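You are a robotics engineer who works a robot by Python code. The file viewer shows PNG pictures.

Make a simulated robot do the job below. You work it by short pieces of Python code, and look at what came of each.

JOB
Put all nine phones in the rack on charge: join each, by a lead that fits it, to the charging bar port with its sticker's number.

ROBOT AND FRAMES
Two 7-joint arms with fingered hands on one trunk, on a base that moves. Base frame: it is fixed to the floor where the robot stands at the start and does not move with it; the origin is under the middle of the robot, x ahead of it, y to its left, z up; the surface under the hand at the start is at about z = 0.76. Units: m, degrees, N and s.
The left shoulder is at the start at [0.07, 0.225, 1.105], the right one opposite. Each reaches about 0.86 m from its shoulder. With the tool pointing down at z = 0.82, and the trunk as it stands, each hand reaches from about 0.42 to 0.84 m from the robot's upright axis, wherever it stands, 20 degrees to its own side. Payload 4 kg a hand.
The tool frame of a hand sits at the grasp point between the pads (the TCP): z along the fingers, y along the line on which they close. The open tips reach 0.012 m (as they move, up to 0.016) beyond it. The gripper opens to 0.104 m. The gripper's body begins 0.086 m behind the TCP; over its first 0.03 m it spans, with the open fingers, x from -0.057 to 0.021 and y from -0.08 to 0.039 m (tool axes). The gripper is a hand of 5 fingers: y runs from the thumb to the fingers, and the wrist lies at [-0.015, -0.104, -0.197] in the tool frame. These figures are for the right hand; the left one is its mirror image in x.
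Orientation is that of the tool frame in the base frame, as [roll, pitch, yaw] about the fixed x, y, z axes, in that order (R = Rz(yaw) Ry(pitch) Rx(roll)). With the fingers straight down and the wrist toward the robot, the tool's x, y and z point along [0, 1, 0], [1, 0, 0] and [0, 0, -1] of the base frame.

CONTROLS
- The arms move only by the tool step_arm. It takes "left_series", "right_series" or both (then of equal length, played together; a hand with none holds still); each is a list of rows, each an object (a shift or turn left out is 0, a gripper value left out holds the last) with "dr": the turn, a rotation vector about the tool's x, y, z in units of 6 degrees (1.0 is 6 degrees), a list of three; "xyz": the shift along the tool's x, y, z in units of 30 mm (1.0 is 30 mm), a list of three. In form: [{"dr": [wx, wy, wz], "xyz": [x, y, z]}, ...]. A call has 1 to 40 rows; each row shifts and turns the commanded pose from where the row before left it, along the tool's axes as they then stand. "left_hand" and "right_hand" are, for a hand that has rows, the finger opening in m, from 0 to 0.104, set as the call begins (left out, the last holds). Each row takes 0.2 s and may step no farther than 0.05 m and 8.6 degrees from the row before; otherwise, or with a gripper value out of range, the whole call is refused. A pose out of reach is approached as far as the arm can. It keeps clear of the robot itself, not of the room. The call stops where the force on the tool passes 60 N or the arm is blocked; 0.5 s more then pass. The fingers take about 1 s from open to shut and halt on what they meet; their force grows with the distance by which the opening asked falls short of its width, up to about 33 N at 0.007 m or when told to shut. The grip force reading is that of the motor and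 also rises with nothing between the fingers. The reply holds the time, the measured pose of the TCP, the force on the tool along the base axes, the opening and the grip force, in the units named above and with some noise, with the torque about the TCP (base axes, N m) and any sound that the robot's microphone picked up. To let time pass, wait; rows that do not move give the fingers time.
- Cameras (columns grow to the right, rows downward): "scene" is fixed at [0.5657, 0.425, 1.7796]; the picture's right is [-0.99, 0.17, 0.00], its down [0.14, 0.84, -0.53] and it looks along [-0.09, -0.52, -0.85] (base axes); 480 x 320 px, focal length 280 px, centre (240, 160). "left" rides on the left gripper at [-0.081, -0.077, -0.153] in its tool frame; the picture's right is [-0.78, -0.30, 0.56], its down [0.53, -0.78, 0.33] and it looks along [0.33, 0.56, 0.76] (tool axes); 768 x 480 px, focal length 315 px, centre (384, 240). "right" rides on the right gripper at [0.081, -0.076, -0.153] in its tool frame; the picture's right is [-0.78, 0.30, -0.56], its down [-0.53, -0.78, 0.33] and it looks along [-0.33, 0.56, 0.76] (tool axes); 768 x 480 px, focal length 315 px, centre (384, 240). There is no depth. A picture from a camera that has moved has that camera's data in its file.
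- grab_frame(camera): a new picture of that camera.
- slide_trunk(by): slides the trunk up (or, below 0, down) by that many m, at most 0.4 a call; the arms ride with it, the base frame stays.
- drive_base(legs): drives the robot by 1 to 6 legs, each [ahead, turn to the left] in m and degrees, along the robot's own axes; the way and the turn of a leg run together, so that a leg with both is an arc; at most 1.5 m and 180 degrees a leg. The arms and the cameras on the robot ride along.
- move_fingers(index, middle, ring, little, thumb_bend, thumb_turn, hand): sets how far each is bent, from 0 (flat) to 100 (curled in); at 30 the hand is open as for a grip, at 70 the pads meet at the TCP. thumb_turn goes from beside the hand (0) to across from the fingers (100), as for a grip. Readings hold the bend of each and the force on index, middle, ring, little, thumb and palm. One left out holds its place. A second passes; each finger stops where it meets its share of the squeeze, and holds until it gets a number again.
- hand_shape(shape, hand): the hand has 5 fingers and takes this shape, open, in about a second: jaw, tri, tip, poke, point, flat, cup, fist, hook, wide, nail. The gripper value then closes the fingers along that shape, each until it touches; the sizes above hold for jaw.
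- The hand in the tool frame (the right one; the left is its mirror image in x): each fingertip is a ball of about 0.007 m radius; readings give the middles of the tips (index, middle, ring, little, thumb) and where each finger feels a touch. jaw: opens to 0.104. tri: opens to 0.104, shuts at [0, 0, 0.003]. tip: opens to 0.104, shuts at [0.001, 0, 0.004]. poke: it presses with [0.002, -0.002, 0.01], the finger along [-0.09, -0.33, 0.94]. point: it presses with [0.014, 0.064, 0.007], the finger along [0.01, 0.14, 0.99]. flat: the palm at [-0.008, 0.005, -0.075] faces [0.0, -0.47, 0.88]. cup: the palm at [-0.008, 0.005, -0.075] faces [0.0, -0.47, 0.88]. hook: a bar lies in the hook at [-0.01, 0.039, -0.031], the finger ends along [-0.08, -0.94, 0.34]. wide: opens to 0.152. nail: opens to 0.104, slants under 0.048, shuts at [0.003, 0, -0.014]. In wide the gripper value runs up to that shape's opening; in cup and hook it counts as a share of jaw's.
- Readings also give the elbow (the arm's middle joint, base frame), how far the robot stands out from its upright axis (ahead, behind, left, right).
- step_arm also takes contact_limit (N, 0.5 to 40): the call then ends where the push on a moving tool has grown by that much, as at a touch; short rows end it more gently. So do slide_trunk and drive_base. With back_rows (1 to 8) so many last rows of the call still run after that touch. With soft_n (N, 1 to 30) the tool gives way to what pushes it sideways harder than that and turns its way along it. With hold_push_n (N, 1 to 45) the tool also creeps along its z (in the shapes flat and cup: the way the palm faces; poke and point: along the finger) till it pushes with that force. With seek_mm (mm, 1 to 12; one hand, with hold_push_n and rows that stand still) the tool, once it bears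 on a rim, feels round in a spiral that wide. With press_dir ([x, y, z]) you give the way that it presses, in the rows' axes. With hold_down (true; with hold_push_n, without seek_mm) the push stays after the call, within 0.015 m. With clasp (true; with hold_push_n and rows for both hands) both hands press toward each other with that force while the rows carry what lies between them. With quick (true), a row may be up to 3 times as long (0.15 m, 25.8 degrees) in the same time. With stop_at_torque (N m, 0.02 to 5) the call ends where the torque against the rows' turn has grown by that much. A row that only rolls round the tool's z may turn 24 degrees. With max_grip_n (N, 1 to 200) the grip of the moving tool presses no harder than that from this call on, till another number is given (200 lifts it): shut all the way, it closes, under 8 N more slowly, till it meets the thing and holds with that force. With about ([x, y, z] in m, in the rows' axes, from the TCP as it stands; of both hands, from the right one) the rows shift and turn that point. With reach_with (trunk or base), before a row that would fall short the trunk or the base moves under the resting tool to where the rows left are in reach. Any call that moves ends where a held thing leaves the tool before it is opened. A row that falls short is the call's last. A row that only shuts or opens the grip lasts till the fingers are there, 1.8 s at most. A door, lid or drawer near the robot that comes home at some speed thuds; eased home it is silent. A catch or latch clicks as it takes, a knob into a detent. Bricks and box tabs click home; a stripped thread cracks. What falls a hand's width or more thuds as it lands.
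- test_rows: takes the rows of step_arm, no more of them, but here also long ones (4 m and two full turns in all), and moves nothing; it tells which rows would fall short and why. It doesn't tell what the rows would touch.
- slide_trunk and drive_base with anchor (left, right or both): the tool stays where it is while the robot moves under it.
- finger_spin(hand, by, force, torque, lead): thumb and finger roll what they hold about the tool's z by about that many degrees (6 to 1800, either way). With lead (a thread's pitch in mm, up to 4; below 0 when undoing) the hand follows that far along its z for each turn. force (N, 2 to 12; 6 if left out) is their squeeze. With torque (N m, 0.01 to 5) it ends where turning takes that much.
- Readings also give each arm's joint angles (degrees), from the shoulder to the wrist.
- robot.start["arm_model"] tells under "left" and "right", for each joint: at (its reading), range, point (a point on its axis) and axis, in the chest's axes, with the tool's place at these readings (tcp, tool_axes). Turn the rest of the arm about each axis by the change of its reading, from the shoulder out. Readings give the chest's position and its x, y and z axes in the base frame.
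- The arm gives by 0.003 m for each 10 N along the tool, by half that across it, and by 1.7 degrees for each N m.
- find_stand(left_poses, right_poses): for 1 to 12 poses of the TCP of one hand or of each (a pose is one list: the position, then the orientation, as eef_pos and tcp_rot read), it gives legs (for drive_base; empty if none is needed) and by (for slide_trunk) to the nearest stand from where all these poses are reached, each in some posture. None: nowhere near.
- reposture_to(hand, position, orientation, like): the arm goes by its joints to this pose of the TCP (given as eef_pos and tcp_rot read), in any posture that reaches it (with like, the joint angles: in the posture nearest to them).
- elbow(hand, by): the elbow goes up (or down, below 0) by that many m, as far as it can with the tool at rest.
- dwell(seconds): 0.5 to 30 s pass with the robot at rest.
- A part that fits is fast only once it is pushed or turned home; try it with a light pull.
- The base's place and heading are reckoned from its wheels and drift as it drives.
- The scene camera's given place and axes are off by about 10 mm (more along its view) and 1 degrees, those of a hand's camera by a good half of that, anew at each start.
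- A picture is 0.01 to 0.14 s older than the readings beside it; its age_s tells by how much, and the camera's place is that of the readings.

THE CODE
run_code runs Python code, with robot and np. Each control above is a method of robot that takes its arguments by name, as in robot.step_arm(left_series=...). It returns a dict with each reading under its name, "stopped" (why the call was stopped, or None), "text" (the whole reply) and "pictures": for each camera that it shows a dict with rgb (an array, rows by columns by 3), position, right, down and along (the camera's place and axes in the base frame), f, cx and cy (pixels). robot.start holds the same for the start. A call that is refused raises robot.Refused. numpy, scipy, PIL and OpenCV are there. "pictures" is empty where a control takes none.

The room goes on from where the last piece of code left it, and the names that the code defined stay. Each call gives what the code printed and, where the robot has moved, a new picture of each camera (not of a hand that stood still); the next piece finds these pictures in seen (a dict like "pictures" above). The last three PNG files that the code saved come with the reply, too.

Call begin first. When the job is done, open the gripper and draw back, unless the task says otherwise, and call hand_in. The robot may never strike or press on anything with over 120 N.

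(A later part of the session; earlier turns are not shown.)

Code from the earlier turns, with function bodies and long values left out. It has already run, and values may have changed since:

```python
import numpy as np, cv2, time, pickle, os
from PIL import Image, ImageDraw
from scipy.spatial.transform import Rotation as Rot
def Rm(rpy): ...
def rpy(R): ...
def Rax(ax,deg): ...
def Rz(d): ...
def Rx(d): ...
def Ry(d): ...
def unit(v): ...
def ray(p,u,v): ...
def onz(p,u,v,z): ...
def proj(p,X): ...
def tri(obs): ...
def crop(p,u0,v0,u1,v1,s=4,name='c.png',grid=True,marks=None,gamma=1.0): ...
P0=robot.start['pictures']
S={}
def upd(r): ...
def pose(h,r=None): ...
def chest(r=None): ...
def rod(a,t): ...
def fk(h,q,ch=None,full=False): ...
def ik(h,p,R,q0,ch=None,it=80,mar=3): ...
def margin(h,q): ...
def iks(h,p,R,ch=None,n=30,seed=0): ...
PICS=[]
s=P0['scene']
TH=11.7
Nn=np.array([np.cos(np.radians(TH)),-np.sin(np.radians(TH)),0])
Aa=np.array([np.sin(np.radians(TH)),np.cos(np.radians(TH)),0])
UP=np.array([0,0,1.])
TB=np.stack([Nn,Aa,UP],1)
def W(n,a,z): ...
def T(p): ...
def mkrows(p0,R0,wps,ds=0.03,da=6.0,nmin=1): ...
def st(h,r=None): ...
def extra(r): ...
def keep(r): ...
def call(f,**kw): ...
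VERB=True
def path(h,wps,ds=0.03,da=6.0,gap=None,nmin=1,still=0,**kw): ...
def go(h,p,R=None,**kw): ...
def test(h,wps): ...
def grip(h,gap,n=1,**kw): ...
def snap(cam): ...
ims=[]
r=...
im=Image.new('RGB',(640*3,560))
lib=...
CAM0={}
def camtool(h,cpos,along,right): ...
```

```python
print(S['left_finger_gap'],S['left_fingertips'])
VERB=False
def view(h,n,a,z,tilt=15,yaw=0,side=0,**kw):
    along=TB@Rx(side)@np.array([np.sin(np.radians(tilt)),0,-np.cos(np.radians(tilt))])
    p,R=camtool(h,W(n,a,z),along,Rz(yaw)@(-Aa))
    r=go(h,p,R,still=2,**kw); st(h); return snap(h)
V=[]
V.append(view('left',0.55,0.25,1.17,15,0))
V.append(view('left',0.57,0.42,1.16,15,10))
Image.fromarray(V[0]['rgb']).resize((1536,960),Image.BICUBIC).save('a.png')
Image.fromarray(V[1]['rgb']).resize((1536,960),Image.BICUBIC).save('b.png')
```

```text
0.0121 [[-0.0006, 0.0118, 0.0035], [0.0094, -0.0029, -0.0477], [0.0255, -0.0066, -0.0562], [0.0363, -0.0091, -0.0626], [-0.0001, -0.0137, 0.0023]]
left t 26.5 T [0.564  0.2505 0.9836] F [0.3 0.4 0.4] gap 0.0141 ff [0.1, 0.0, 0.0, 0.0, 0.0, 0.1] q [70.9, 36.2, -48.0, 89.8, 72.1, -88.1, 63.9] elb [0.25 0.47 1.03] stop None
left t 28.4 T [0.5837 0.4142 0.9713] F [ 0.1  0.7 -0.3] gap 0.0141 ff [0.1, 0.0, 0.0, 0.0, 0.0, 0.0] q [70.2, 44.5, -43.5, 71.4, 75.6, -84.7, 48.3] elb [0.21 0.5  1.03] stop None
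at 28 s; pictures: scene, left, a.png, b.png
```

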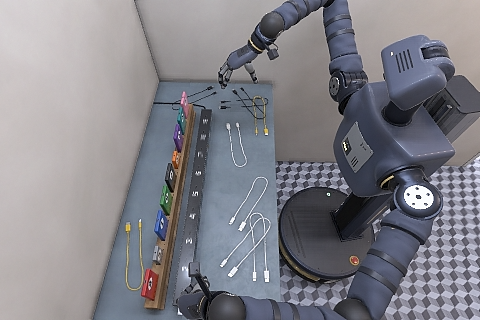

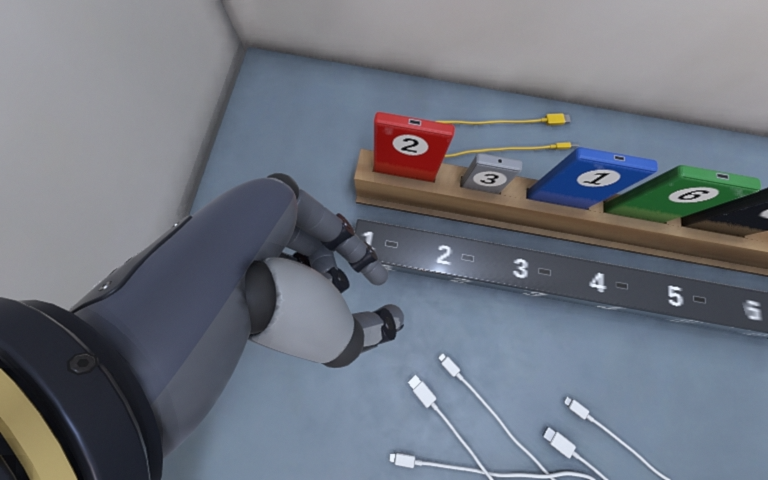

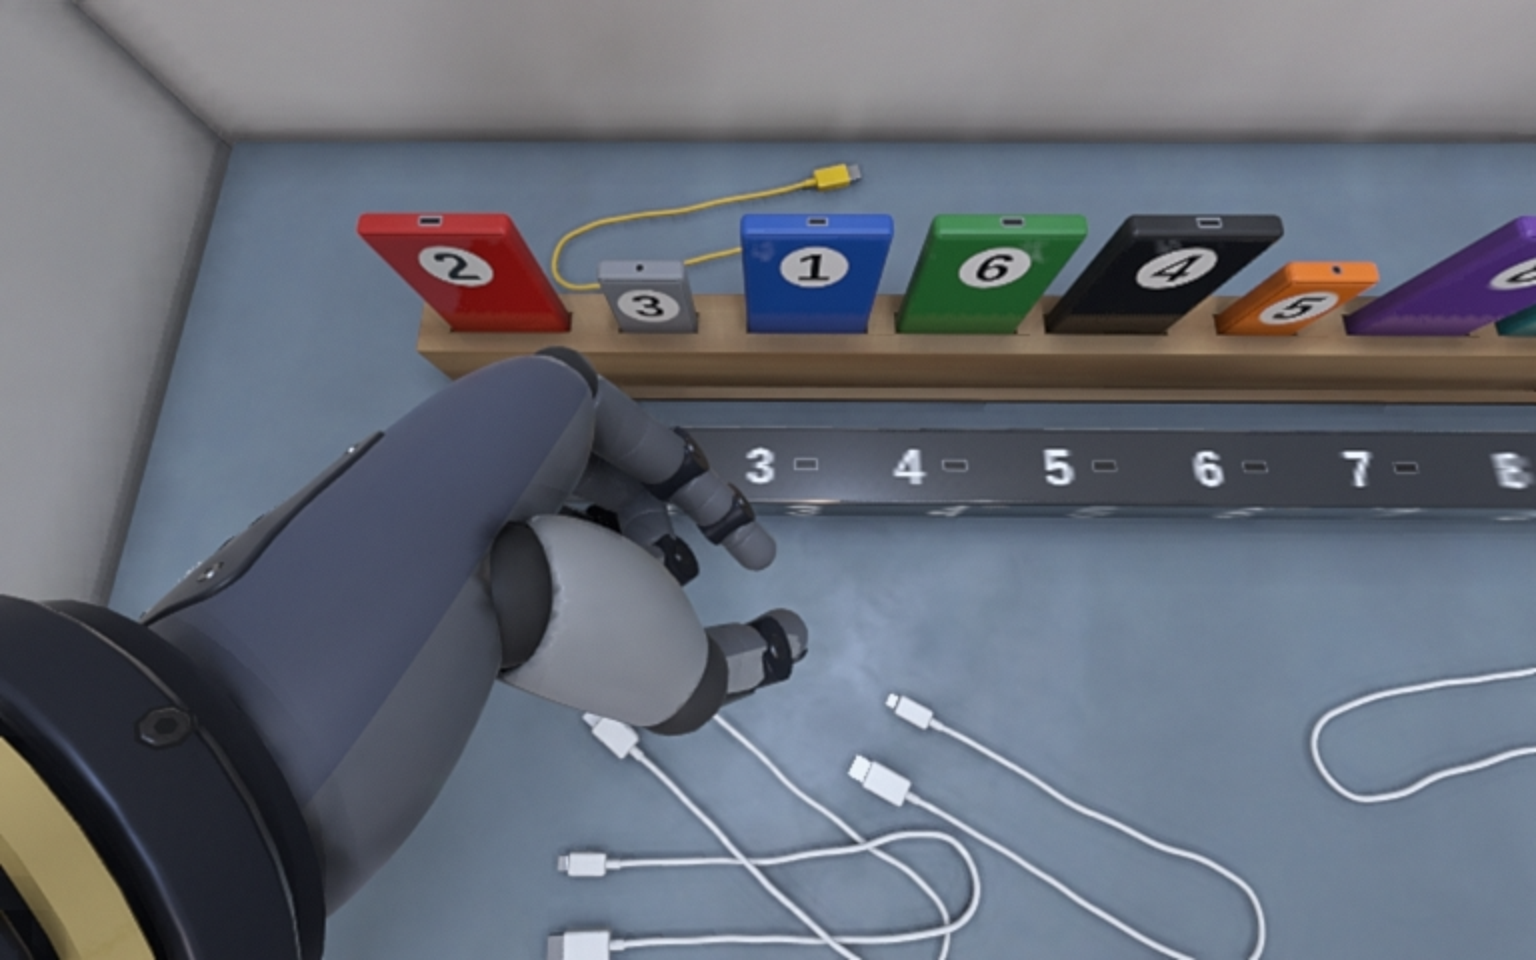

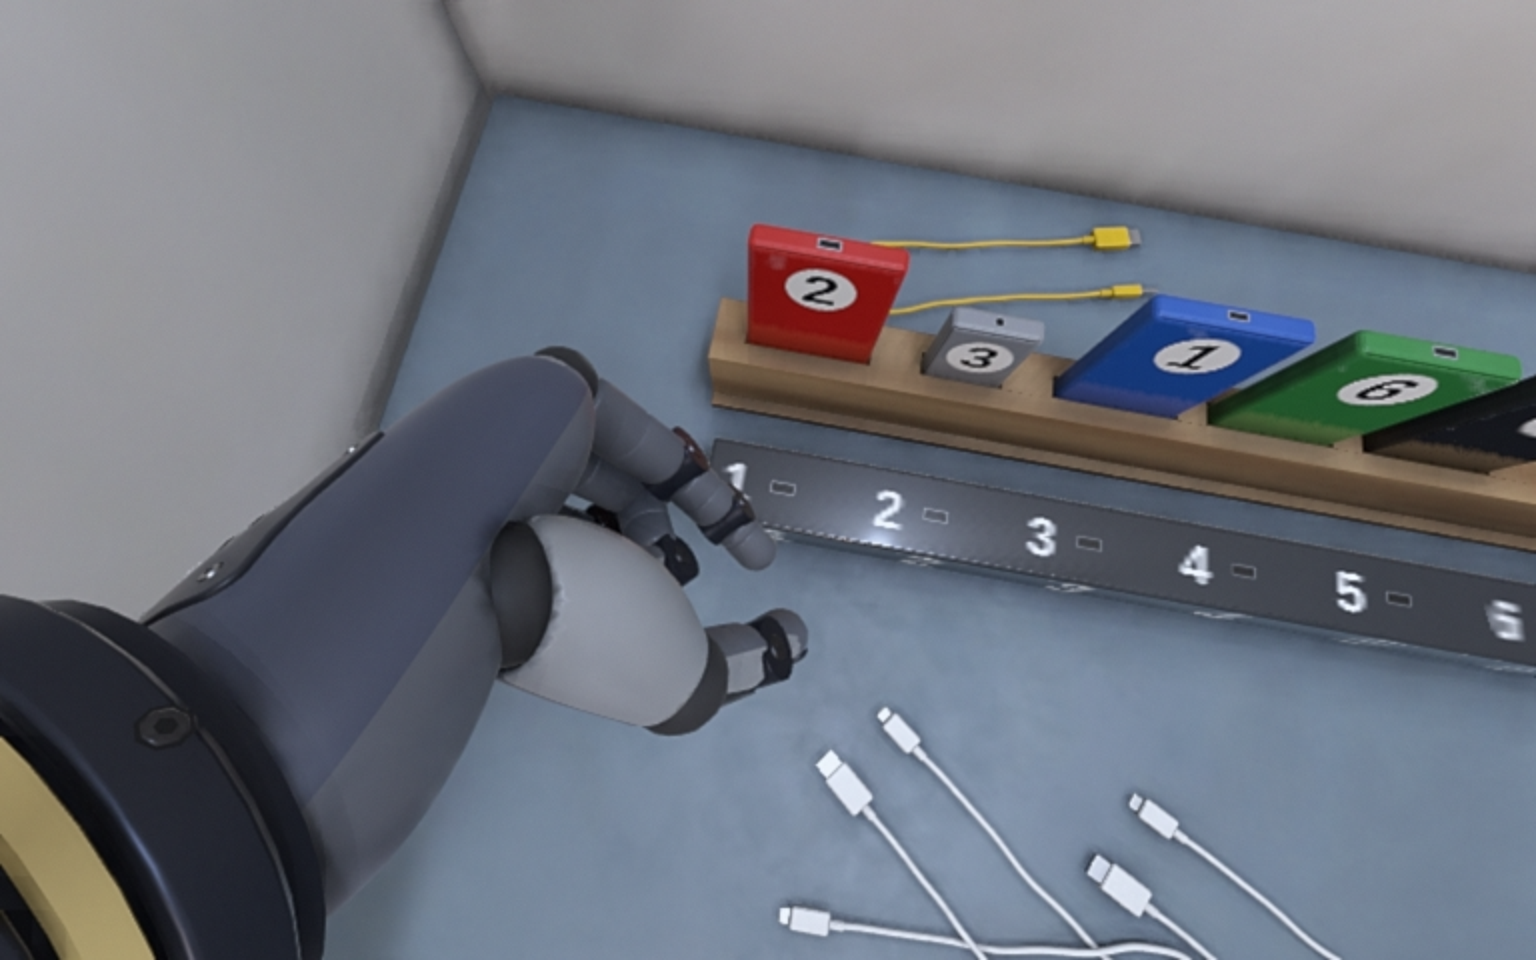

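```python
for u,v in [(116,71),(60,290),(700,71)]: print(T(onz(V[0],u,v,0.76)))
V.append(view('left',0.60,0.25,1.16,10,30))
V.append(view('left',0.53,0.12,1.14,20,-25))
V.append(view('left',0.58,0.03,1.16,12,0))
V.append(view('left',0.56,-0.12,1.16,15,-10))
Image.fromarray(V[4]['rgb']).resize((1536,960),Image.BICUBIC).save('a.png')
Image.fromarray(V[5]['rgb']).resize((1536,960),Image.BICUBIC).save('b.png')
```

```text
[0.9397 0.6748 0.76  ]
[0.5945 0.6711 0.76  ]
[ 0.9361 -0.2503  0.76  ]
left t 30.3 T [0.6027 0.233  0.9729] F [ 0.1 -0.3  0.1] gap 0.0141 ff [0.0, 0.1, 0.1, 0.1, 0.1, 0.0] q [71.4, 31.0, -50.8, 88.3, 61.6, -90.2, 97.0] elb [0.27 0.45 1.03] stop None
left t 32.9 T [0.5621 0.1338 0.9555] F [ 0.  -0.  -0.5] gap 0.0141 ff [0.0, 0.0, 0.0, 0.0, 0.0, 0.0] q [73.3, 24.2, -56.6, 89.0, 69.8, -84.1, 51.7] elb [0.29 0.41 1.03] stop None
left t 34.6 T [0.5846 0.031  0.9704] F [-0.2 -0.   0.1] gap 0.0141 ff [0.0, 0.0, 0.1, 0.1, 0.1, 0.1] q [76.8, 9.1, -59.3, 80.9, 62.5, -88.0, 83.5] elb [0.33 0.33 1.04] stop None
left t 36.2 T [ 0.575  -0.1131  0.9734] F [ 0. -1.  0.] gap 0.0141 ff [0.0, 0.0, 0.0, 0.0, 0.0, 0.1] q [89.2, -8.1, -75.3, 66.2, 70.8, -76.6, 84.5] elb [0.35 0.24 1.1 ] stop None
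at 36 s; pictures: scene, left, a.png, b.png
```

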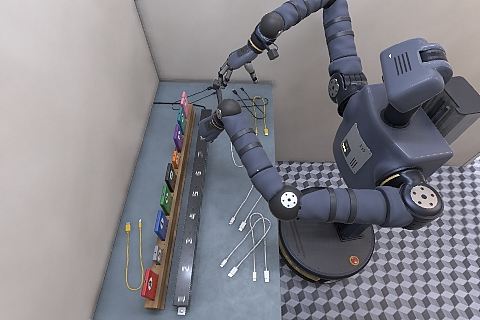

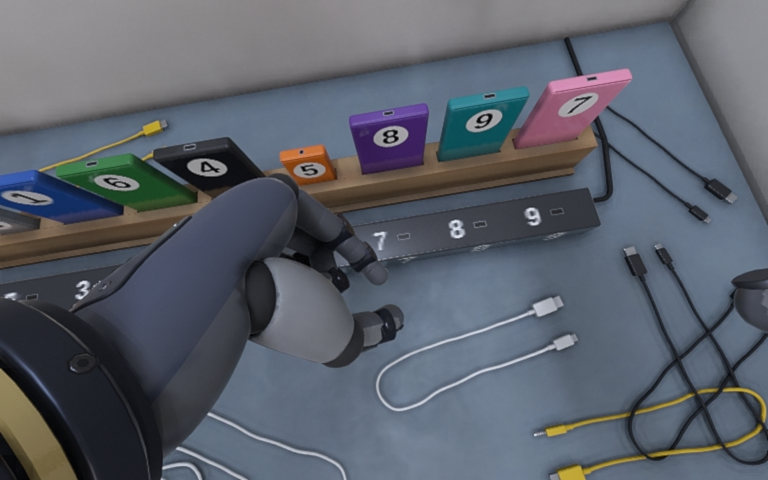

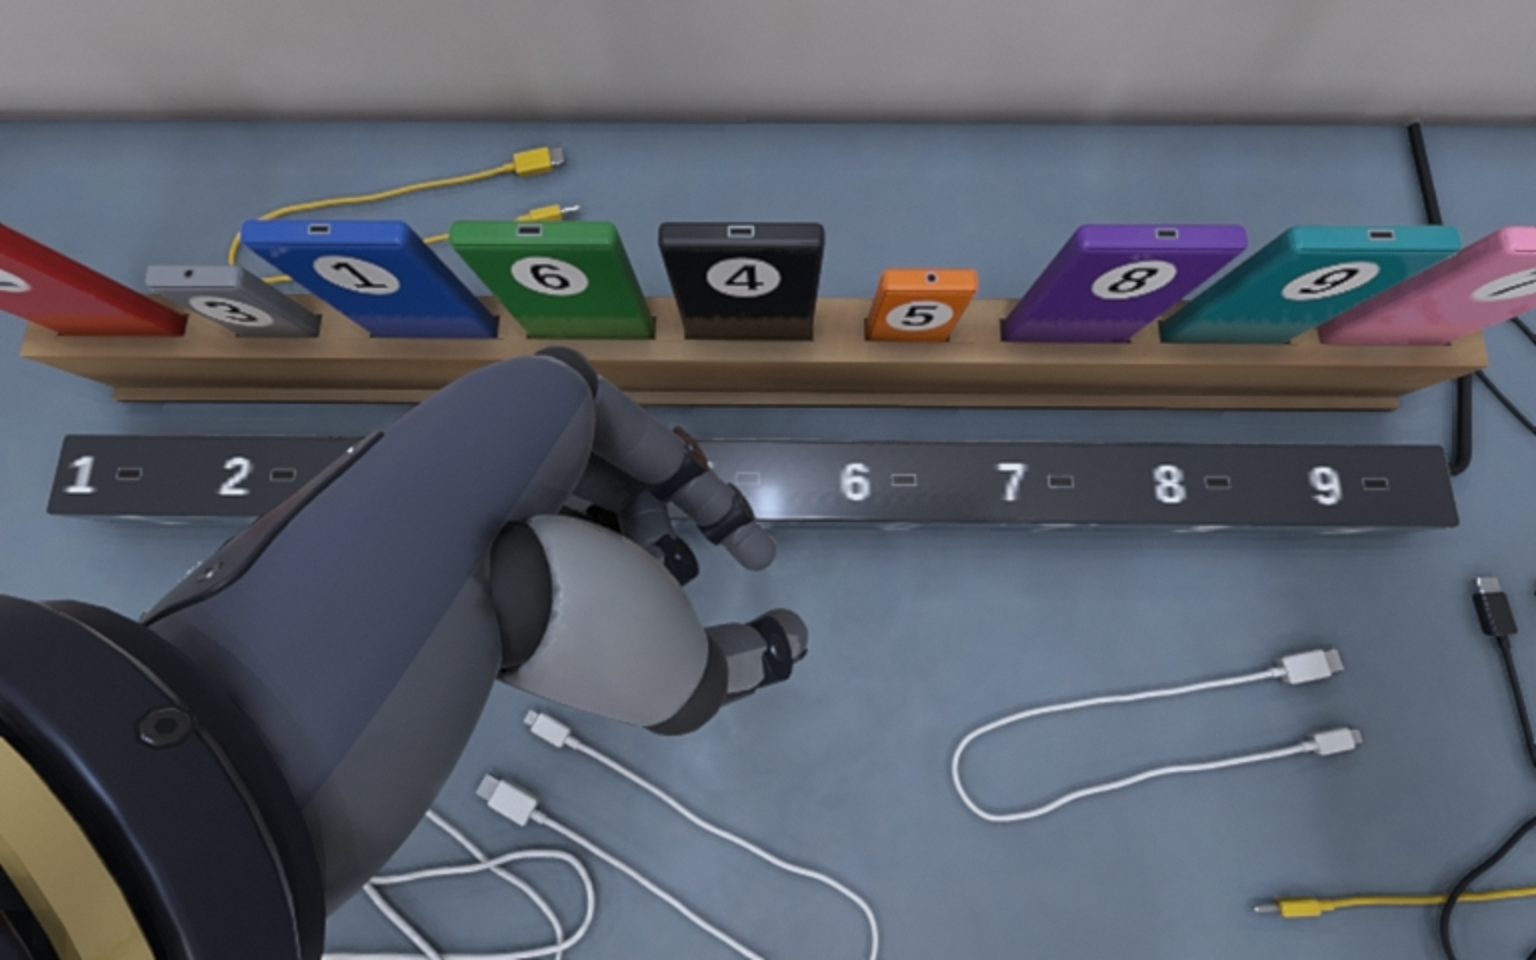

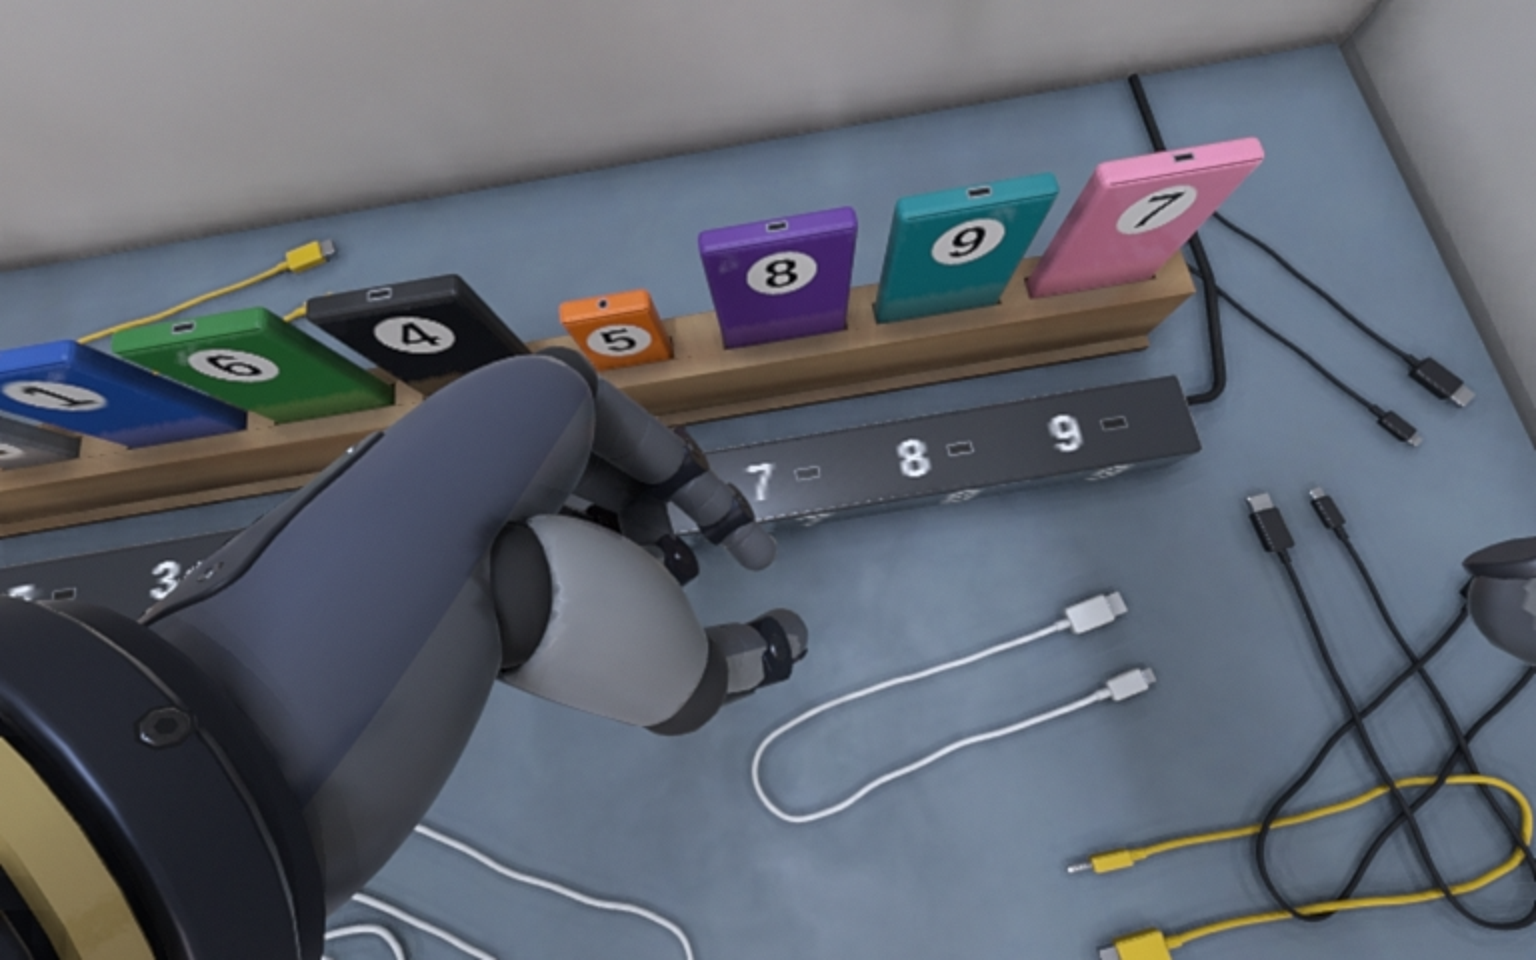

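```python
V.append(view('left',0.50,0.20,1.10,25,20))
V.append(view('left',0.45,0.36,1.15,25,0))
# rough triangulation
def t2(*o): 
    X,e=tri([(V[i],u/2-0.25,v/2-0.25) for i,u,v in o]); return T(X),e
print('bar3',t2((0,806,463),(1,1088,542)))
print('bar4',t2((0,955,465),(1,1243,571)))
print('bar6',t2((0,1254,466),(4,904,480)))
print('bar7',t2((0,1405,467),(4,1060,481),(5,807,473)))
print('bar9',t2((4,1375,483),(5,1113,423)))
print('bar1',t2((4,129,472),(1,783,488)))
print('ph2',t2((0,430,221),(1,830,244)))
print('ph3',t2((0,639,268),(1,1000,322),(4,188,273)))
print('ph1',t2((0,817,221),(1,1239,316),(4,319,229)))
print('ph4',t2((0,1209,222),(5,379,294),(4,741,231)))
print('ph5',t2((0,1336,270),(5,603,303),(4,931,278)))
print('ph9',t2((5,979,191),(4,1381,234)))
print('yA',t2((0,831,177),(1,1112,238),(4,532,161),(5,305,257)))
along=W(np.sin(0.26),0,-np.cos(0.26))
p,R=camtool('right',W(0.55,-0.1,1.18),along,-Aa); print(test('right',[(p,R)]))
```

```text
left t 39.2 T [0.5475 0.1889 0.9163] F [ 0.1 -0.1 -0.2] gap 0.0141 ff [0.0, 0.1, 0.1, 0.1, 0.0, 0.1] q [74.6, 45.4, -74.9, 111.6, 54.8, -63.5, 107.5] elb [0.21 0.5  1.04] stop None
left t 41.1 T [0.4966 0.3595 0.9701] F [-0.6 -0.   0.1] gap 0.0141 ff [0.1, 0.1, 0.0, 0.0, 0.0, 0.0] q [77.4, 67.0, -66.7, 103.9, 88.2, -63.0, 55.1] elb [0.1  0.55 1.08] stop None
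bar3 (array([0.6614, 0.2268, 0.7964]), [[-0.1, 0.3], [0.1, -0.3]])
bar4 (array([0.6593, 0.1351, 0.7983]), [[-0.0, 0.3], [0.1, -0.2]])
bar6 (array([ 0.6582, -0.0488,  0.7988]), [[0.0, 0.1], [-0.0, -0.1]])
bar7 (array([ 0.6572, -0.1406,  0.7991]), [[-0.3, 0.1], [0.5, 0.1], [-0.2, -0.1]])
bar9 (array([ 0.6561, -0.3258,  0.7976]), [[-0.0, 0.0], [-0.0, 0.0]])
bar1 (array([0.6637, 0.4111, 0.7941]), [[0.1, 0.8], [0.1, -0.7]])
ph2 (array([0.7471, 0.4109, 0.9143]), [[-0.0, -0.1], [-0.0, 0.1]])
ph3 (array([0.7468, 0.3184, 0.876 ]), [[0.5, 0.1], [-0.3, -0.2], [-0.4, 0.1]])
ph1 (array([0.7453, 0.2261, 0.9152]), [[0.6, 0.4], [-0.5, -0.0], [-0.6, -0.4]])
ph4 (array([0.7431, 0.0423, 0.916 ]), [[-0.2, 0.6], [-0.3, -0.7], [0.1, 0.1]])
ph5 (array([ 0.7423, -0.0495,  0.8787]), [[-0.3, 0.2], [-0.3, -0.0], [0.4, -0.1]])
ph9 (array([ 0.7409, -0.233 ,  0.9171]), [[-0.0, 0.3], [0.1, -0.2]])
yA (array([0.9008, 0.2005, 0.7637]), [[0.5, 0.6], [-0.6, 0.3], [0.1, 0.3], [-0.9, -1.1]])
every row is in reach
right fingertips at the last pose, as now bent (base frame): [[0.583, -0.234, 0.973], [0.574, -0.245, 0.964], [0.564, -0.259, 0.96], [0.554, -0.279, 0.969], [0.484, -0.184, 1.011]]
at 41 s; pictures: scene, left
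```

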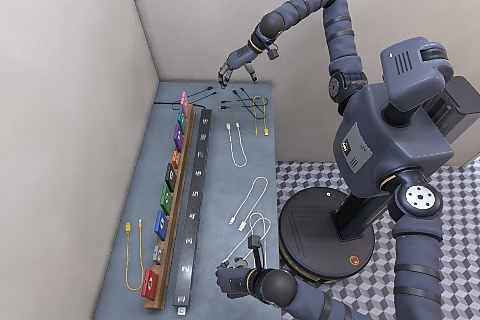

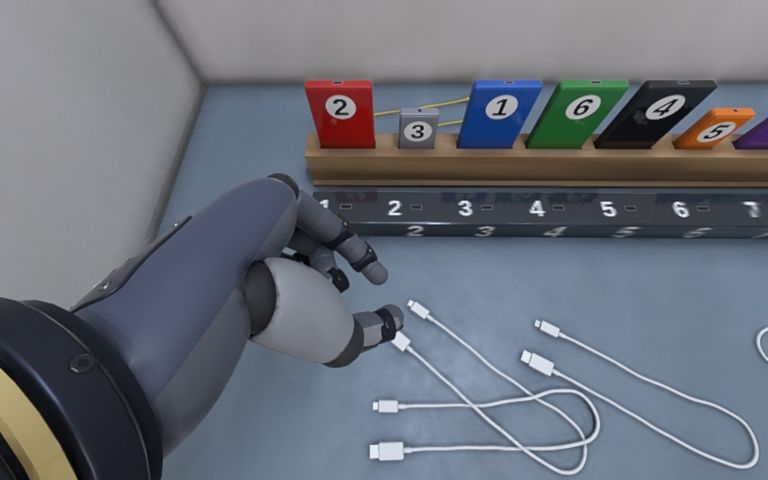

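```python
for u,v in [(671,21),(767,205)]: print(T(onz(V[5],u,v,0.76)))
print(T(onz(P0['left'],290,468,0.76)),T(onz(P0['left'],640,456,0.76)),T(onz(P0['right'],70,411,0.76)),T(onz(P0['right'],200,475,0.76)))
lib=r'''
WL,WR,WB,FE=0.672,-0.575,0.937,0.345
def elbclr(h):
    e=T(S[h+'_elbow']); return min(WL-e[1],e[1]-WR)
def interp(p0,R0,p1,R1,s):
    return p0+(p1-p0)*s, R0@Rot.from_rotvec(Rot.from_matrix(R0.T@R1).as_rotvec()*s).as_matrix()
def ang(R0,R1): return np.degrees(np.linalg.norm(Rot.from_matrix(R0.T@R1).as_rotvec()))
def sgo(h,p,R=None,lim=0.10,**kw):
    """go in pieces, watching the elbow against the side walls"""
    if R is None: R=pose(h)[1]
    p=np.array(p,float)
    for k in range(40):
        p0,R0=pose(h); c=elbclr(h)
        room=max(0.02,min(0.25,(c-0.08)*1.5))
        L=np.linalg.norm(p-p0)+0.25*np.radians(ang(R0,R))
        if L<=room: return go(h,p,R,**kw)
        pm,Rm_=interp(p0,R0,p,R,room/L); k2=dict(kw);k2.pop('still',None)
        r=go(h,pm,Rm_,**k2)
        if r['stopped']: return r
        if np.linalg.norm(pose(h)[0]-pm)>0.01: raise RuntimeError('fell short')
        if elbclr(h)<lim and elbclr(h)<c-0.001: st(h); raise RuntimeError('elbow near wall')
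def view(h,n,a,z,tilt=15,yaw=0,side=0,**kw):
    along=TB@Rx(side)@np.array([np.sin(np.radians(tilt)),0,-np.cos(np.radians(tilt))])
    p,R=camtool(h,W(n,a,z),along,Rz(yaw)@(-Aa))
    r=sgo(h,p,R,still=2,**kw); st(h); return snap(h)
'''
open('lib4.py','w').write(lib); exec(lib)
call(robot.hand_shape,shape='tip',hand='right'); grip('right',0.02,3)
p,R=pose('right'); go('right',p+W(0.02,0.02,0)); st('right')
go('right',p+W(0.04,0.05,0)); st('right')
```

```text
[ 0.9325 -0.606   0.76  ]
[ 0.6274 -0.6078  0.76  ]
[0.3524 0.6715 0.76  ] [0.3416 0.134  0.76  ] [ 0.3378 -0.128   0.76  ] [ 0.349  -0.2779  0.76  ]
right t 45.2 T [ 0.5096 -0.2082  1.0905] F [-0.4 -0.3 -0.3] gap 0.019 ff [0.0, 0.0, 0.0, 0.0, 0.0, 0.0] q [-1.4, 124.6, 20.4, 120.6, 103.8, -57.8, 44.1] elb [ 0.19 -0.46  1.29] stop None
right t 46.1 T [ 0.5306 -0.1785  1.0896] F [ 0.3 -0.  -1.1] gap 0.019 ff [0.0, 0.0, 0.0, 0.0, 0.0, 0.0] q [-9.0, 130.9, 24.9, 117.3, 104.8, -53.7, 47.2] elb [ 0.22 -0.43  1.32] stop None
at 46 s; pictures: scene, right
```

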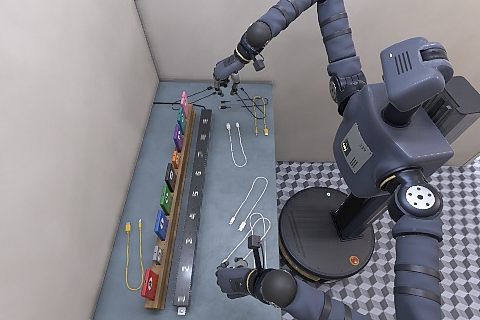

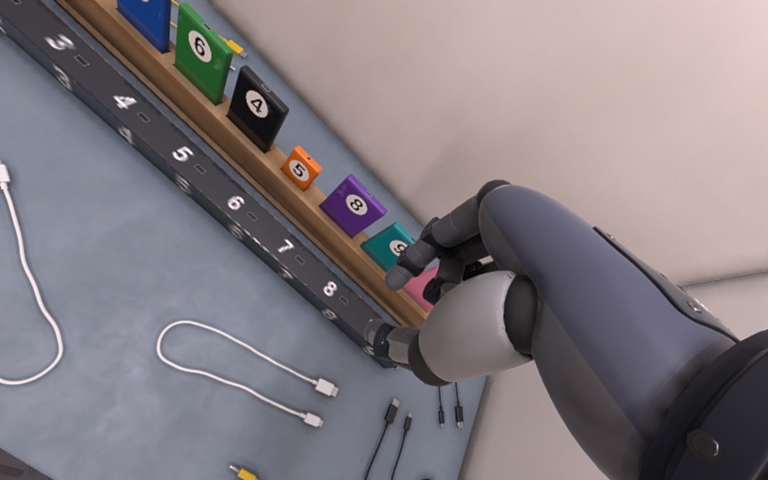

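```python
WR=-0.603
U=[]
U.append(view('right',0.55,-0.10,1.18,15,0))
U.append(view('right',0.58,0.05,1.16,12,20))
U.append(view('right',0.58,-0.15,1.16,10,-30))
U.append(view('right',0.58,-0.32,1.17,10,0))
U.append(view('right',0.47,-0.33,1.13,10,-10))
Image.fromarray(U[3]['rgb']).resize((1536,960),Image.BICUBIC).save('a.png')
Image.fromarray(U[4]['rgb']).resize((1536,960),Image.BICUBIC).save('b.png')
```

```text
right t 49.6 T [ 0.5647 -0.1012  0.9928] F [-0.3 -0.3  0.2] gap 0.019 ff [0.0, 0.1, 0.0, 0.0, 0.0, 0.1] q [-29.7, 135.3, 25.8, 113.2, 107.5, -37.4, 92.5] elb [ 0.3 -0.4  1.3] stop None
right t 52.1 T [0.5875 0.0386 0.9724] F [-0.1 -0.1  0.2] gap 0.019 ff [0.1, 0.0, 0.0, 0.0, 0.0, 0.1] q [-61.7, 146.5, 61.2, 93.0, 105.0, -52.8, 79.4] elb [ 0.4  -0.32  1.23] stop None
right t 55.2 T [ 0.5836 -0.1331  0.9727] F [-0.5 -0.2  0.2] gap 0.019 ff [0.1, 0.0, 0.1, 0.0, 0.0, 0.0] q [-44.6, 121.1, 44.8, 115.9, 85.2, -56.7, 130.2] elb [ 0.31 -0.45  1.23] stop None
right t 58.6 T [ 0.5806 -0.2708  0.9803] F [-0.1 -0.1 -0.3] gap 0.019 ff [0.1, 0.0, 0.0, 0.0, 0.0, 0.0] q [-39.5, 101.2, 44.9, 103.2, 98.6, -65.3, 74.2] elb [ 0.24 -0.51  1.16] stop None
Traceback (most recent call last):
  File "code11", line 7, in <module>
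    U.append(view('right',0.58,-0.32,1.17,10,0))
             ~~~~^^^^^^^^^^^^^^^^^^^^^^^^^^^^^^
RuntimeError: elbow near wall
at 59 s; pictures: scene, right
```

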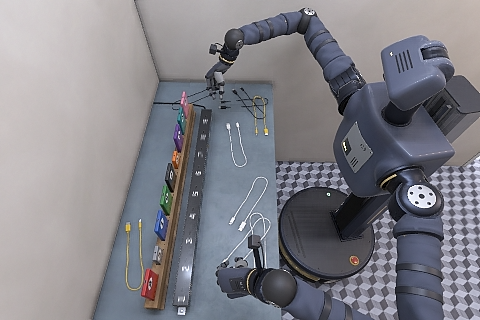

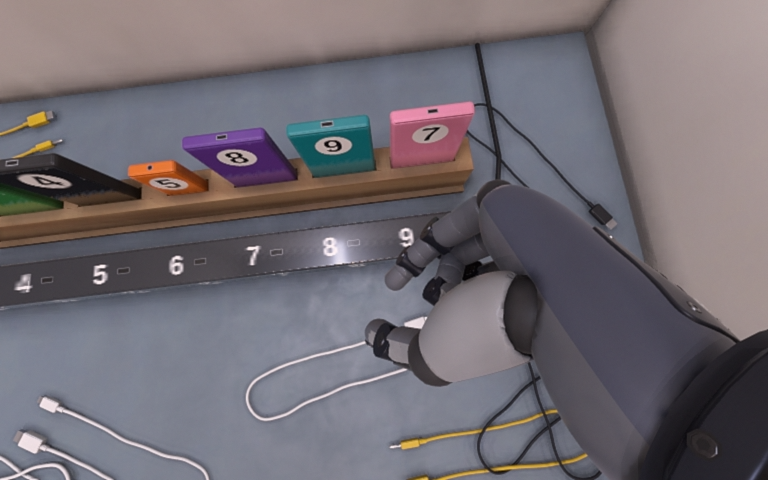

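```python
call(robot.dwell,seconds=0.5); U.append(snap('right'))
lib=r'''
from scipy.optimize import least_squares
from scipy import ndimage as ndi
CAM={h:CAM0[h] for h in CAM0}
def fix(p,cam=None):
    """picture with calibrated camera pose"""
    c,Rc=(cam or CAM)[p['cam']]; q=dict(p); Rw=p['tR']@Rc
    q['position']=p['tp']+p['tR']@c; q['right'],q['down'],q['along']=Rw.T
    return q
def ortho(p,c,ex,ey,w,hh,res):
    xs=(np.arange(w)-(w-1)/2)*res;ys=(np.arange(hh)-(hh-1)/2)*res
    X=c+xs[None,:,None]*ex+ys[:,None,None]*ey
    uv=proj(p,X).astype(np.float32)
    return cv2.remap(p['rgb'],uv[...,0],uv[...,1],cv2.INTER_CUBIC)
def handmask(cam):
    m=np.zeros((480,768),np.uint8)
    pts=np.array([(0,290),(70,300),(185,210),(270,168),(305,178),(360,222),(395,270),(412,320),(365,365),(330,375),(255,350),(200,435),(165,480),(0,480)])
    if cam=='right': pts[:,0]=767-pts[:,0]; pts[:,1]+=8
    cv2.fillPoly(m,[pts.astype(np.int32)],1); return cv2.dilate(m,np.ones((15,15),np.uint8))
HM={h:handmask(h) for h in('left','right')}
def porttemp(kind,res,blur):
    w,hh={'A':(0.0145,0.0068),'C':(0.0108,0.0050),'J':(0.0056,0.0056)}[kind]
    Wd=int((w+0.004)/res)|1;Hh=int((hh+(0.004 if kind=='A' else 0.002))/res)|1
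    xs=(np.arange(Wd)-(Wd-1)/2)*res;ys=(np.arange(Hh)-(Hh-1)/2)*res
    if kind=='J': d=np.hypot(xs[None],ys[:,None])-w/2
    else: d=np.maximum(np.abs(xs[None])-w/2,np.abs(ys[:,None])-hh/2)
    t=np.where(d>0,0.0,np.where(d>-0.0007,1.0,-0.25 if kind=='A' else -0.6))
    return cv2.GaussianBlur(t.astype(np.float32),(0,0),blur/res)
def findport(p,X,kind,sr=0.006):
    res=0.0002;uv=proj(p,X)
    if not(12<uv[0]<756 and 10<uv[1]<470) or HM[p['cam']][int(uv[1]),int(uv[0])]: return None
    dist=np.linalg.norm(X-p['position'])
    t=porttemp(kind,res,0.55*dist/p['f'])
    k=int(sr/res);o=ortho(p,X,-Aa,-Nn,t.shape[1]+2*k,t.shape[0]+2*k,res)
    g=o.astype(np.float32).min(2) if kind!='J' else o.astype(np.float32).mean(2)
    m=cv2.matchTemplate(g,t,cv2.TM_CCOEFF_NORMED);iy,ix=np.unravel_index(m.argmax(),m.shape)
    Y=X+(ix-k)*res*(-Aa)+(iy-k)*res*(-Nn)
    return proj(p,Y),float(m.max()),o
'''
open('lib5.py','w').write(lib); exec(lib)
SL=[2,3,1,6,4,5,8,9,7]
PT={}
for i in range(9):
    PT['b%d'%(i+1)]=(W(0.6625-0.0008*i,0.411-0.0921*i,0.7975),'A')
    k=SL[i];j=k in(3,5)
    PT['p%d'%k]=(W(0.747-0.0009*i,0.4108-0.092*i,0.877 if j else 0.9155),'J' if j else 'C')
OBS=[];rowsim=[]
for p in V+U:
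    row=[]
    for name,(X,kind) in PT.items():
        f=findport(p,X,kind,0.008)
        t=np.zeros((60,100,3),np.uint8)
        if f is not None:
            if f[1]>0.55: OBS.append((p,name,f[0],f[1]))
            o,d=ray(p,*f[0]);Y=onz(p,*f[0],X[2]);t=ortho(p,Y,-Aa,-Nn,100,60,0.0002).copy()
            cv2.putText(t,'%s %.2f'%(name,f[1]),(2,9),0,0.35,(255,255,0));t[30,50]=255,0,0
        row.append(t)
    rowsim.append(np.hstack(row))
Image.fromarray(np.vstack(rowsim)).save('a.png');print(len(OBS))
```

```text
121
at 59 s; pictures: scene, a.png
```

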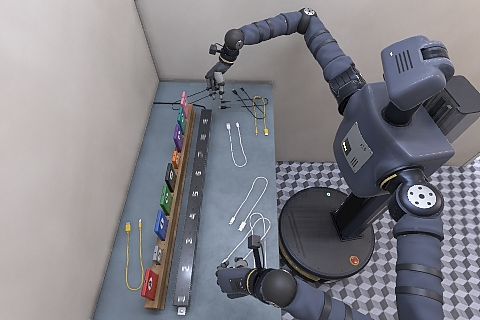

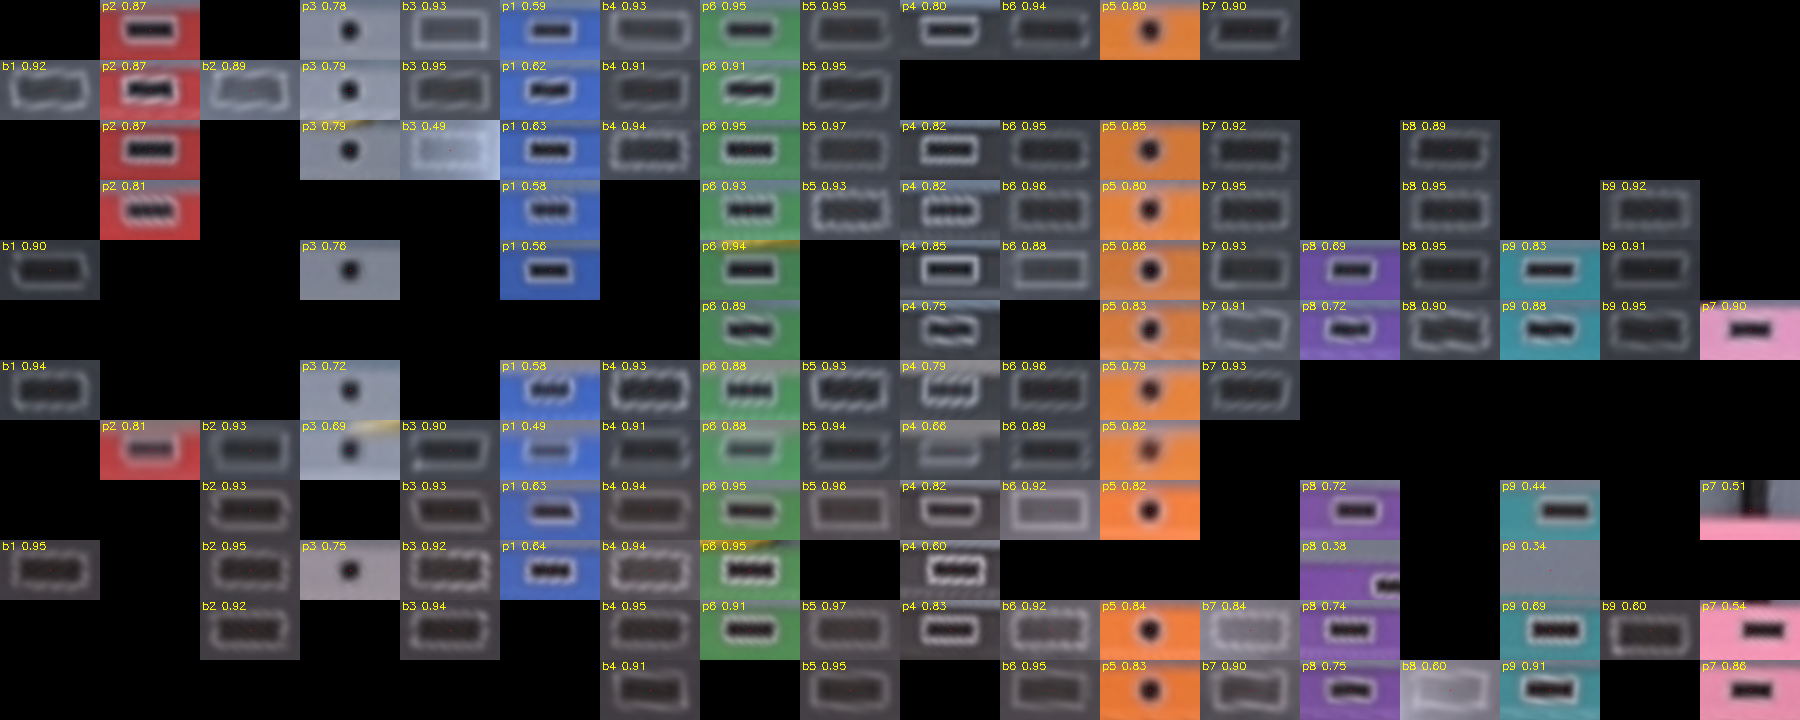

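```python
lib=r'''
KIND={2:'C',6:'C',4:'C',9:'C',1:'M',8:'M',7:'M',3:'J',5:'J'}
def porttemp(kind,res,blur):
    w,hh={'A':(0.0145,0.0068),'C':(0.0108,0.0050),'M':(0.0094,0.0044),'J':(0.0056,0.0056)}[kind]
    Wd=int((w+0.004)/res)|1;Hh=int((hh+(0.004 if kind=='A' else 0.002))/res)|1
    xs=(np.arange(Wd)-(Wd-1)/2)*res;ys=(np.arange(Hh)-(Hh-1)/2)*res
    if kind=='J': d=np.hypot(xs[None],ys[:,None])-w/2
    else: d=np.maximum(np.abs(xs[None])-w/2,np.abs(ys[:,None])-hh/2)
    t=np.where(d>0,0.0,np.where(d>-0.0008,1.0,-0.25 if kind=='A' else -0.6))
    return cv2.GaussianBlur(t.astype(np.float32),(0,0),blur/res)
def bundle(OBS,PT,sp=0.0004,sa=0.08):
    names=sorted({o[1] for o in OBS});pics={o[0]['id']:o[0] for o in OBS};ids=list(pics)
    def unpack(x):
        cam={h:(CAM0[h][0]+x[6*i:6*i+3],CAM0[h][1]@Rot.from_rotvec(x[6*i+3:6*i+6]).as_matrix()) for i,h in enumerate(('left','right'))}
        X=x[14:14+3*len(names)].reshape(-1,3);D=x[14+3*len(names):].reshape(-1,6);return cam,X,D
    def res(x):
        cam,X,D=unpack(x);fp={}
        for k,i in enumerate(ids):
            p=dict(pics[i]);p['tp']=p['tp']+D[k,:3];p['tR']=Rot.from_rotvec(D[k,3:]).as_matrix()@p['tR'];p['f']=p['f']*(1+x[12+(p['cam']=='right')]);fp[i]=fix(p,cam)
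        r=np.concatenate([(proj(fp[o[0]['id']],X[names.index(o[1])])-o[2])/0.2 for o in OBS])
        return np.r_[r,D[:,:3].ravel()/sp,D[:,3:].ravel()/np.radians(sa),x[:12]/0.01,x[12:14]/1e-4]
    x0=np.r_[np.zeros(14),np.concatenate([PT[n][0] for n in names]),np.zeros(6*len(ids))]
    s=least_squares(res,x0,loss='soft_l1',x_scale=0.001);cam,X,D=unpack(s.x)
    r=res(s.x)[:2*len(OBS)]*0.2;cov=np.linalg.inv(s.jac.T@s.jac)
    print('rms px',np.sqrt((r**2).mean()),'med',np.median(np.abs(r)));print('cam',s.x[:14],'\nsd',np.sqrt(np.diag(cov))[:14]);print('D',np.abs(D).mean(0))
    return cam,dict(zip(names,X)),r.reshape(-1,2),dict(zip(ids,D))
'''
open('lib6.py','w').write(lib); exec(lib)
for k in KIND: PT['p%d'%k]=(PT['p%d'%k][0],KIND[k])
def collect(pics,sr,thr=0.62):
    O=[]
    for p in pics:
        for name,(X,kind) in PT.items():
            f=findport(fix(p),X,kind,sr)
            if f is not None and f[1]>thr: O.append((p,name,f[0],f[1]))
    return O
for sr in (0.012,0.003):
    OBS=collect(V+U,sr);cam,X,r,D=bundle(OBS,PT);CAM=cam
    for n in X: PT[n]=(X[n],PT[n][1])
print(len(OBS))
for n in PT: print(n,T(PT[n][0]))
```

```text
rms px 0.0736249411098058 med 0.046224898259453084
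cam [-0.0046 -0.0068 -0.0013 -0.0051 -0.0099  0.0014  0.0037  0.0017  0.0008  0.001  -0.0028 -0.0091 -0.      0.    ] 
sd [0.001  0.0014 0.0022 0.002  0.0012 0.0014 0.0013 0.0017 0.002  0.0022 0.0014 0.0015 0.0001 0.0001]
D [0.0004 0.0002 0.0004 0.0009 0.0004 0.0007]
rms px 0.06850014291822486 med 0.04340323195391704
cam [-0.0047 -0.0067 -0.0008 -0.0049 -0.0102  0.0016  0.0033  0.0022  0.0011  0.0009 -0.0032 -0.0092 -0.      0.    ] 
sd [0.001  0.0014 0.0022 0.0019 0.0012 0.0014 0.0013 0.0017 0.0019 0.0021 0.0014 0.0015 0.0001 0.0001]
D [0.0003 0.0002 0.0003 0.0009 0.0004 0.0007]
122
b1 [0.6575 0.4089 0.8011]
p2 [0.7424 0.408  0.9192]
b2 [0.6565 0.3171 0.801 ]
p3 [0.7417 0.3161 0.881 ]
b3 [0.6556 0.225  0.8009]
p1 [0.7407 0.2238 0.919 ]
b4 [0.6547 0.1329 0.8008]
p6 [0.7398 0.1319 0.9188]
b5 [0.6538 0.041  0.8008]
p4 [0.7388 0.0399 0.9188]
b6 [ 0.653  -0.0511  0.8006]
p5 [ 0.738  -0.0521  0.8807]
b7 [ 0.652  -0.1432  0.8007]
p8 [ 0.737  -0.1443  0.9187]
b8 [ 0.6511 -0.2352  0.8006]
p9 [ 0.7361 -0.2362  0.9187]
b9 [ 0.6504 -0.3276  0.8002]
p7 [ 0.7351 -0.328   0.9189]
at 59 s; pictures: none, as the robot has not moved
```

```python
B=np.array([PT['b%d'%i][0] for i in range(1,10)]);d=np.linalg.svd(B-B.mean(0))[2][0];d*=np.sign(d[1]);TH=np.degrees(np.arctan2(d[0],d[1]));print(TH)
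lib=r'''
def setframe(th):
    global TH,Nn,Aa,TB
    TH=th;Nn=np.array([np.cos(np.radians(TH)),-np.sin(np.radians(TH)),0]);Aa=np.array([np.sin(np.radians(TH)),np.cos(np.radians(TH)),0]);TB=np.stack([Nn,Aa,UP],1)
def top(p,n,a,z,wn,wa,res,name=None,gamma=1.0,tick=None,marks=None):
    """top-down view: up = +n, left = +a"""
    w=int(wa/res);hh=int(wn/res);o=ortho(fix(p),W(n,a,z),-Aa,-Nn,w,hh,res)
    if gamma!=1: o=(255*(o/255.)**gamma).astype(np.uint8)
    im=Image.fromarray(o);d=ImageDraw.Draw(im);tick=tick or (0.05 if res>0.0003 else 0.01)
    for k in range(int(np.ceil((a-wa/2)/tick)),int(np.floor((a+wa/2)/tick))+1):
        x=(w-1)/2-(k*tick-a)/res;d.line([(x,0),(x,8)],fill=(255,255,0));d.text((x+2,8),'%.2f'%(k*tick),fill=(255,255,0))
    for k in range(int(np.ceil((n-wn/2)/tick)),int(np.floor((n+wn/2)/tick))+1):
        y=(hh-1)/2-(k*tick-n)/res;d.line([(0,y),(8,y)],fill=(255,255,0));d.text((10,y-5),'%.2f'%(k*tick),fill=(255,255,0))
    for m in marks or []:
        x=(w-1)/2-(m[1]-a)/res;y=(hh-1)/2-(m[0]-n)/res;d.line([(x-5,y),(x+5,y)],fill=(255,0,0));d.line([(x,y-5),(x,y+5)],fill=(255,0,0))
    if name: im.save(name)
    return im
def tile(ims,name,cols=None):
    cols=cols or len(ims);w=max(i.width for i in ims);hh=max(i.height for i in ims)
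    o=Image.new('RGB',(w*cols,hh*int(np.ceil(len(ims)/cols))))
    for k,i in enumerate(ims): o.paste(i,(w*(k%cols),hh*(k//cols)))
    o.save(name)
'''
open('lib7.py','w').write(lib); exec(lib); setframe(TH)
for n in PT: print(n,T(PT[n][0]))
top(V[7],0.48,0.2,0.764,0.32,0.6,0.0005,'a.png')
top(V[5],0.55,-0.33,0.764,0.5,0.6,0.0005,'b.png')
print(T(onz(fix(V[0]),116,71,0.76)),T(onz(fix(V[0]),60,290,0.76)),T(onz(fix(V[5]),671,21,0.76)),T(onz(fix(V[5]),767,205,0.76)))
```

```text
12.257939622344939
b1 [0.6535 0.4153 0.8011]
p2 [0.7384 0.4152 0.9192]
b2 [0.6534 0.3235 0.801 ]
p3 [0.7386 0.3233 0.881 ]
b3 [0.6534 0.2314 0.8009]
p1 [0.7385 0.231  0.919 ]
b4 [0.6534 0.1393 0.8008]
p6 [0.7385 0.1391 0.9188]
b5 [0.6534 0.0473 0.8008]
p4 [0.7384 0.0471 0.9188]
b6 [ 0.6535 -0.0448  0.8006]
p5 [ 0.7385 -0.0449  0.8807]
b7 [ 0.6534 -0.1368  0.8007]
p8 [ 0.7384 -0.1371  0.9187]
b8 [ 0.6534 -0.2289  0.8006]
p9 [ 0.7384 -0.229   0.9187]
b9 [ 0.6535 -0.3212  0.8002]
p7 [ 0.7382 -0.3208  0.9189]
[0.9332 0.6904 0.76  ] [0.5825 0.6854 0.76  ] [ 0.9303 -0.5954  0.76  ] [ 0.6275 -0.6024  0.76  ]
at 59 s; pictures: a.png, b.png
```

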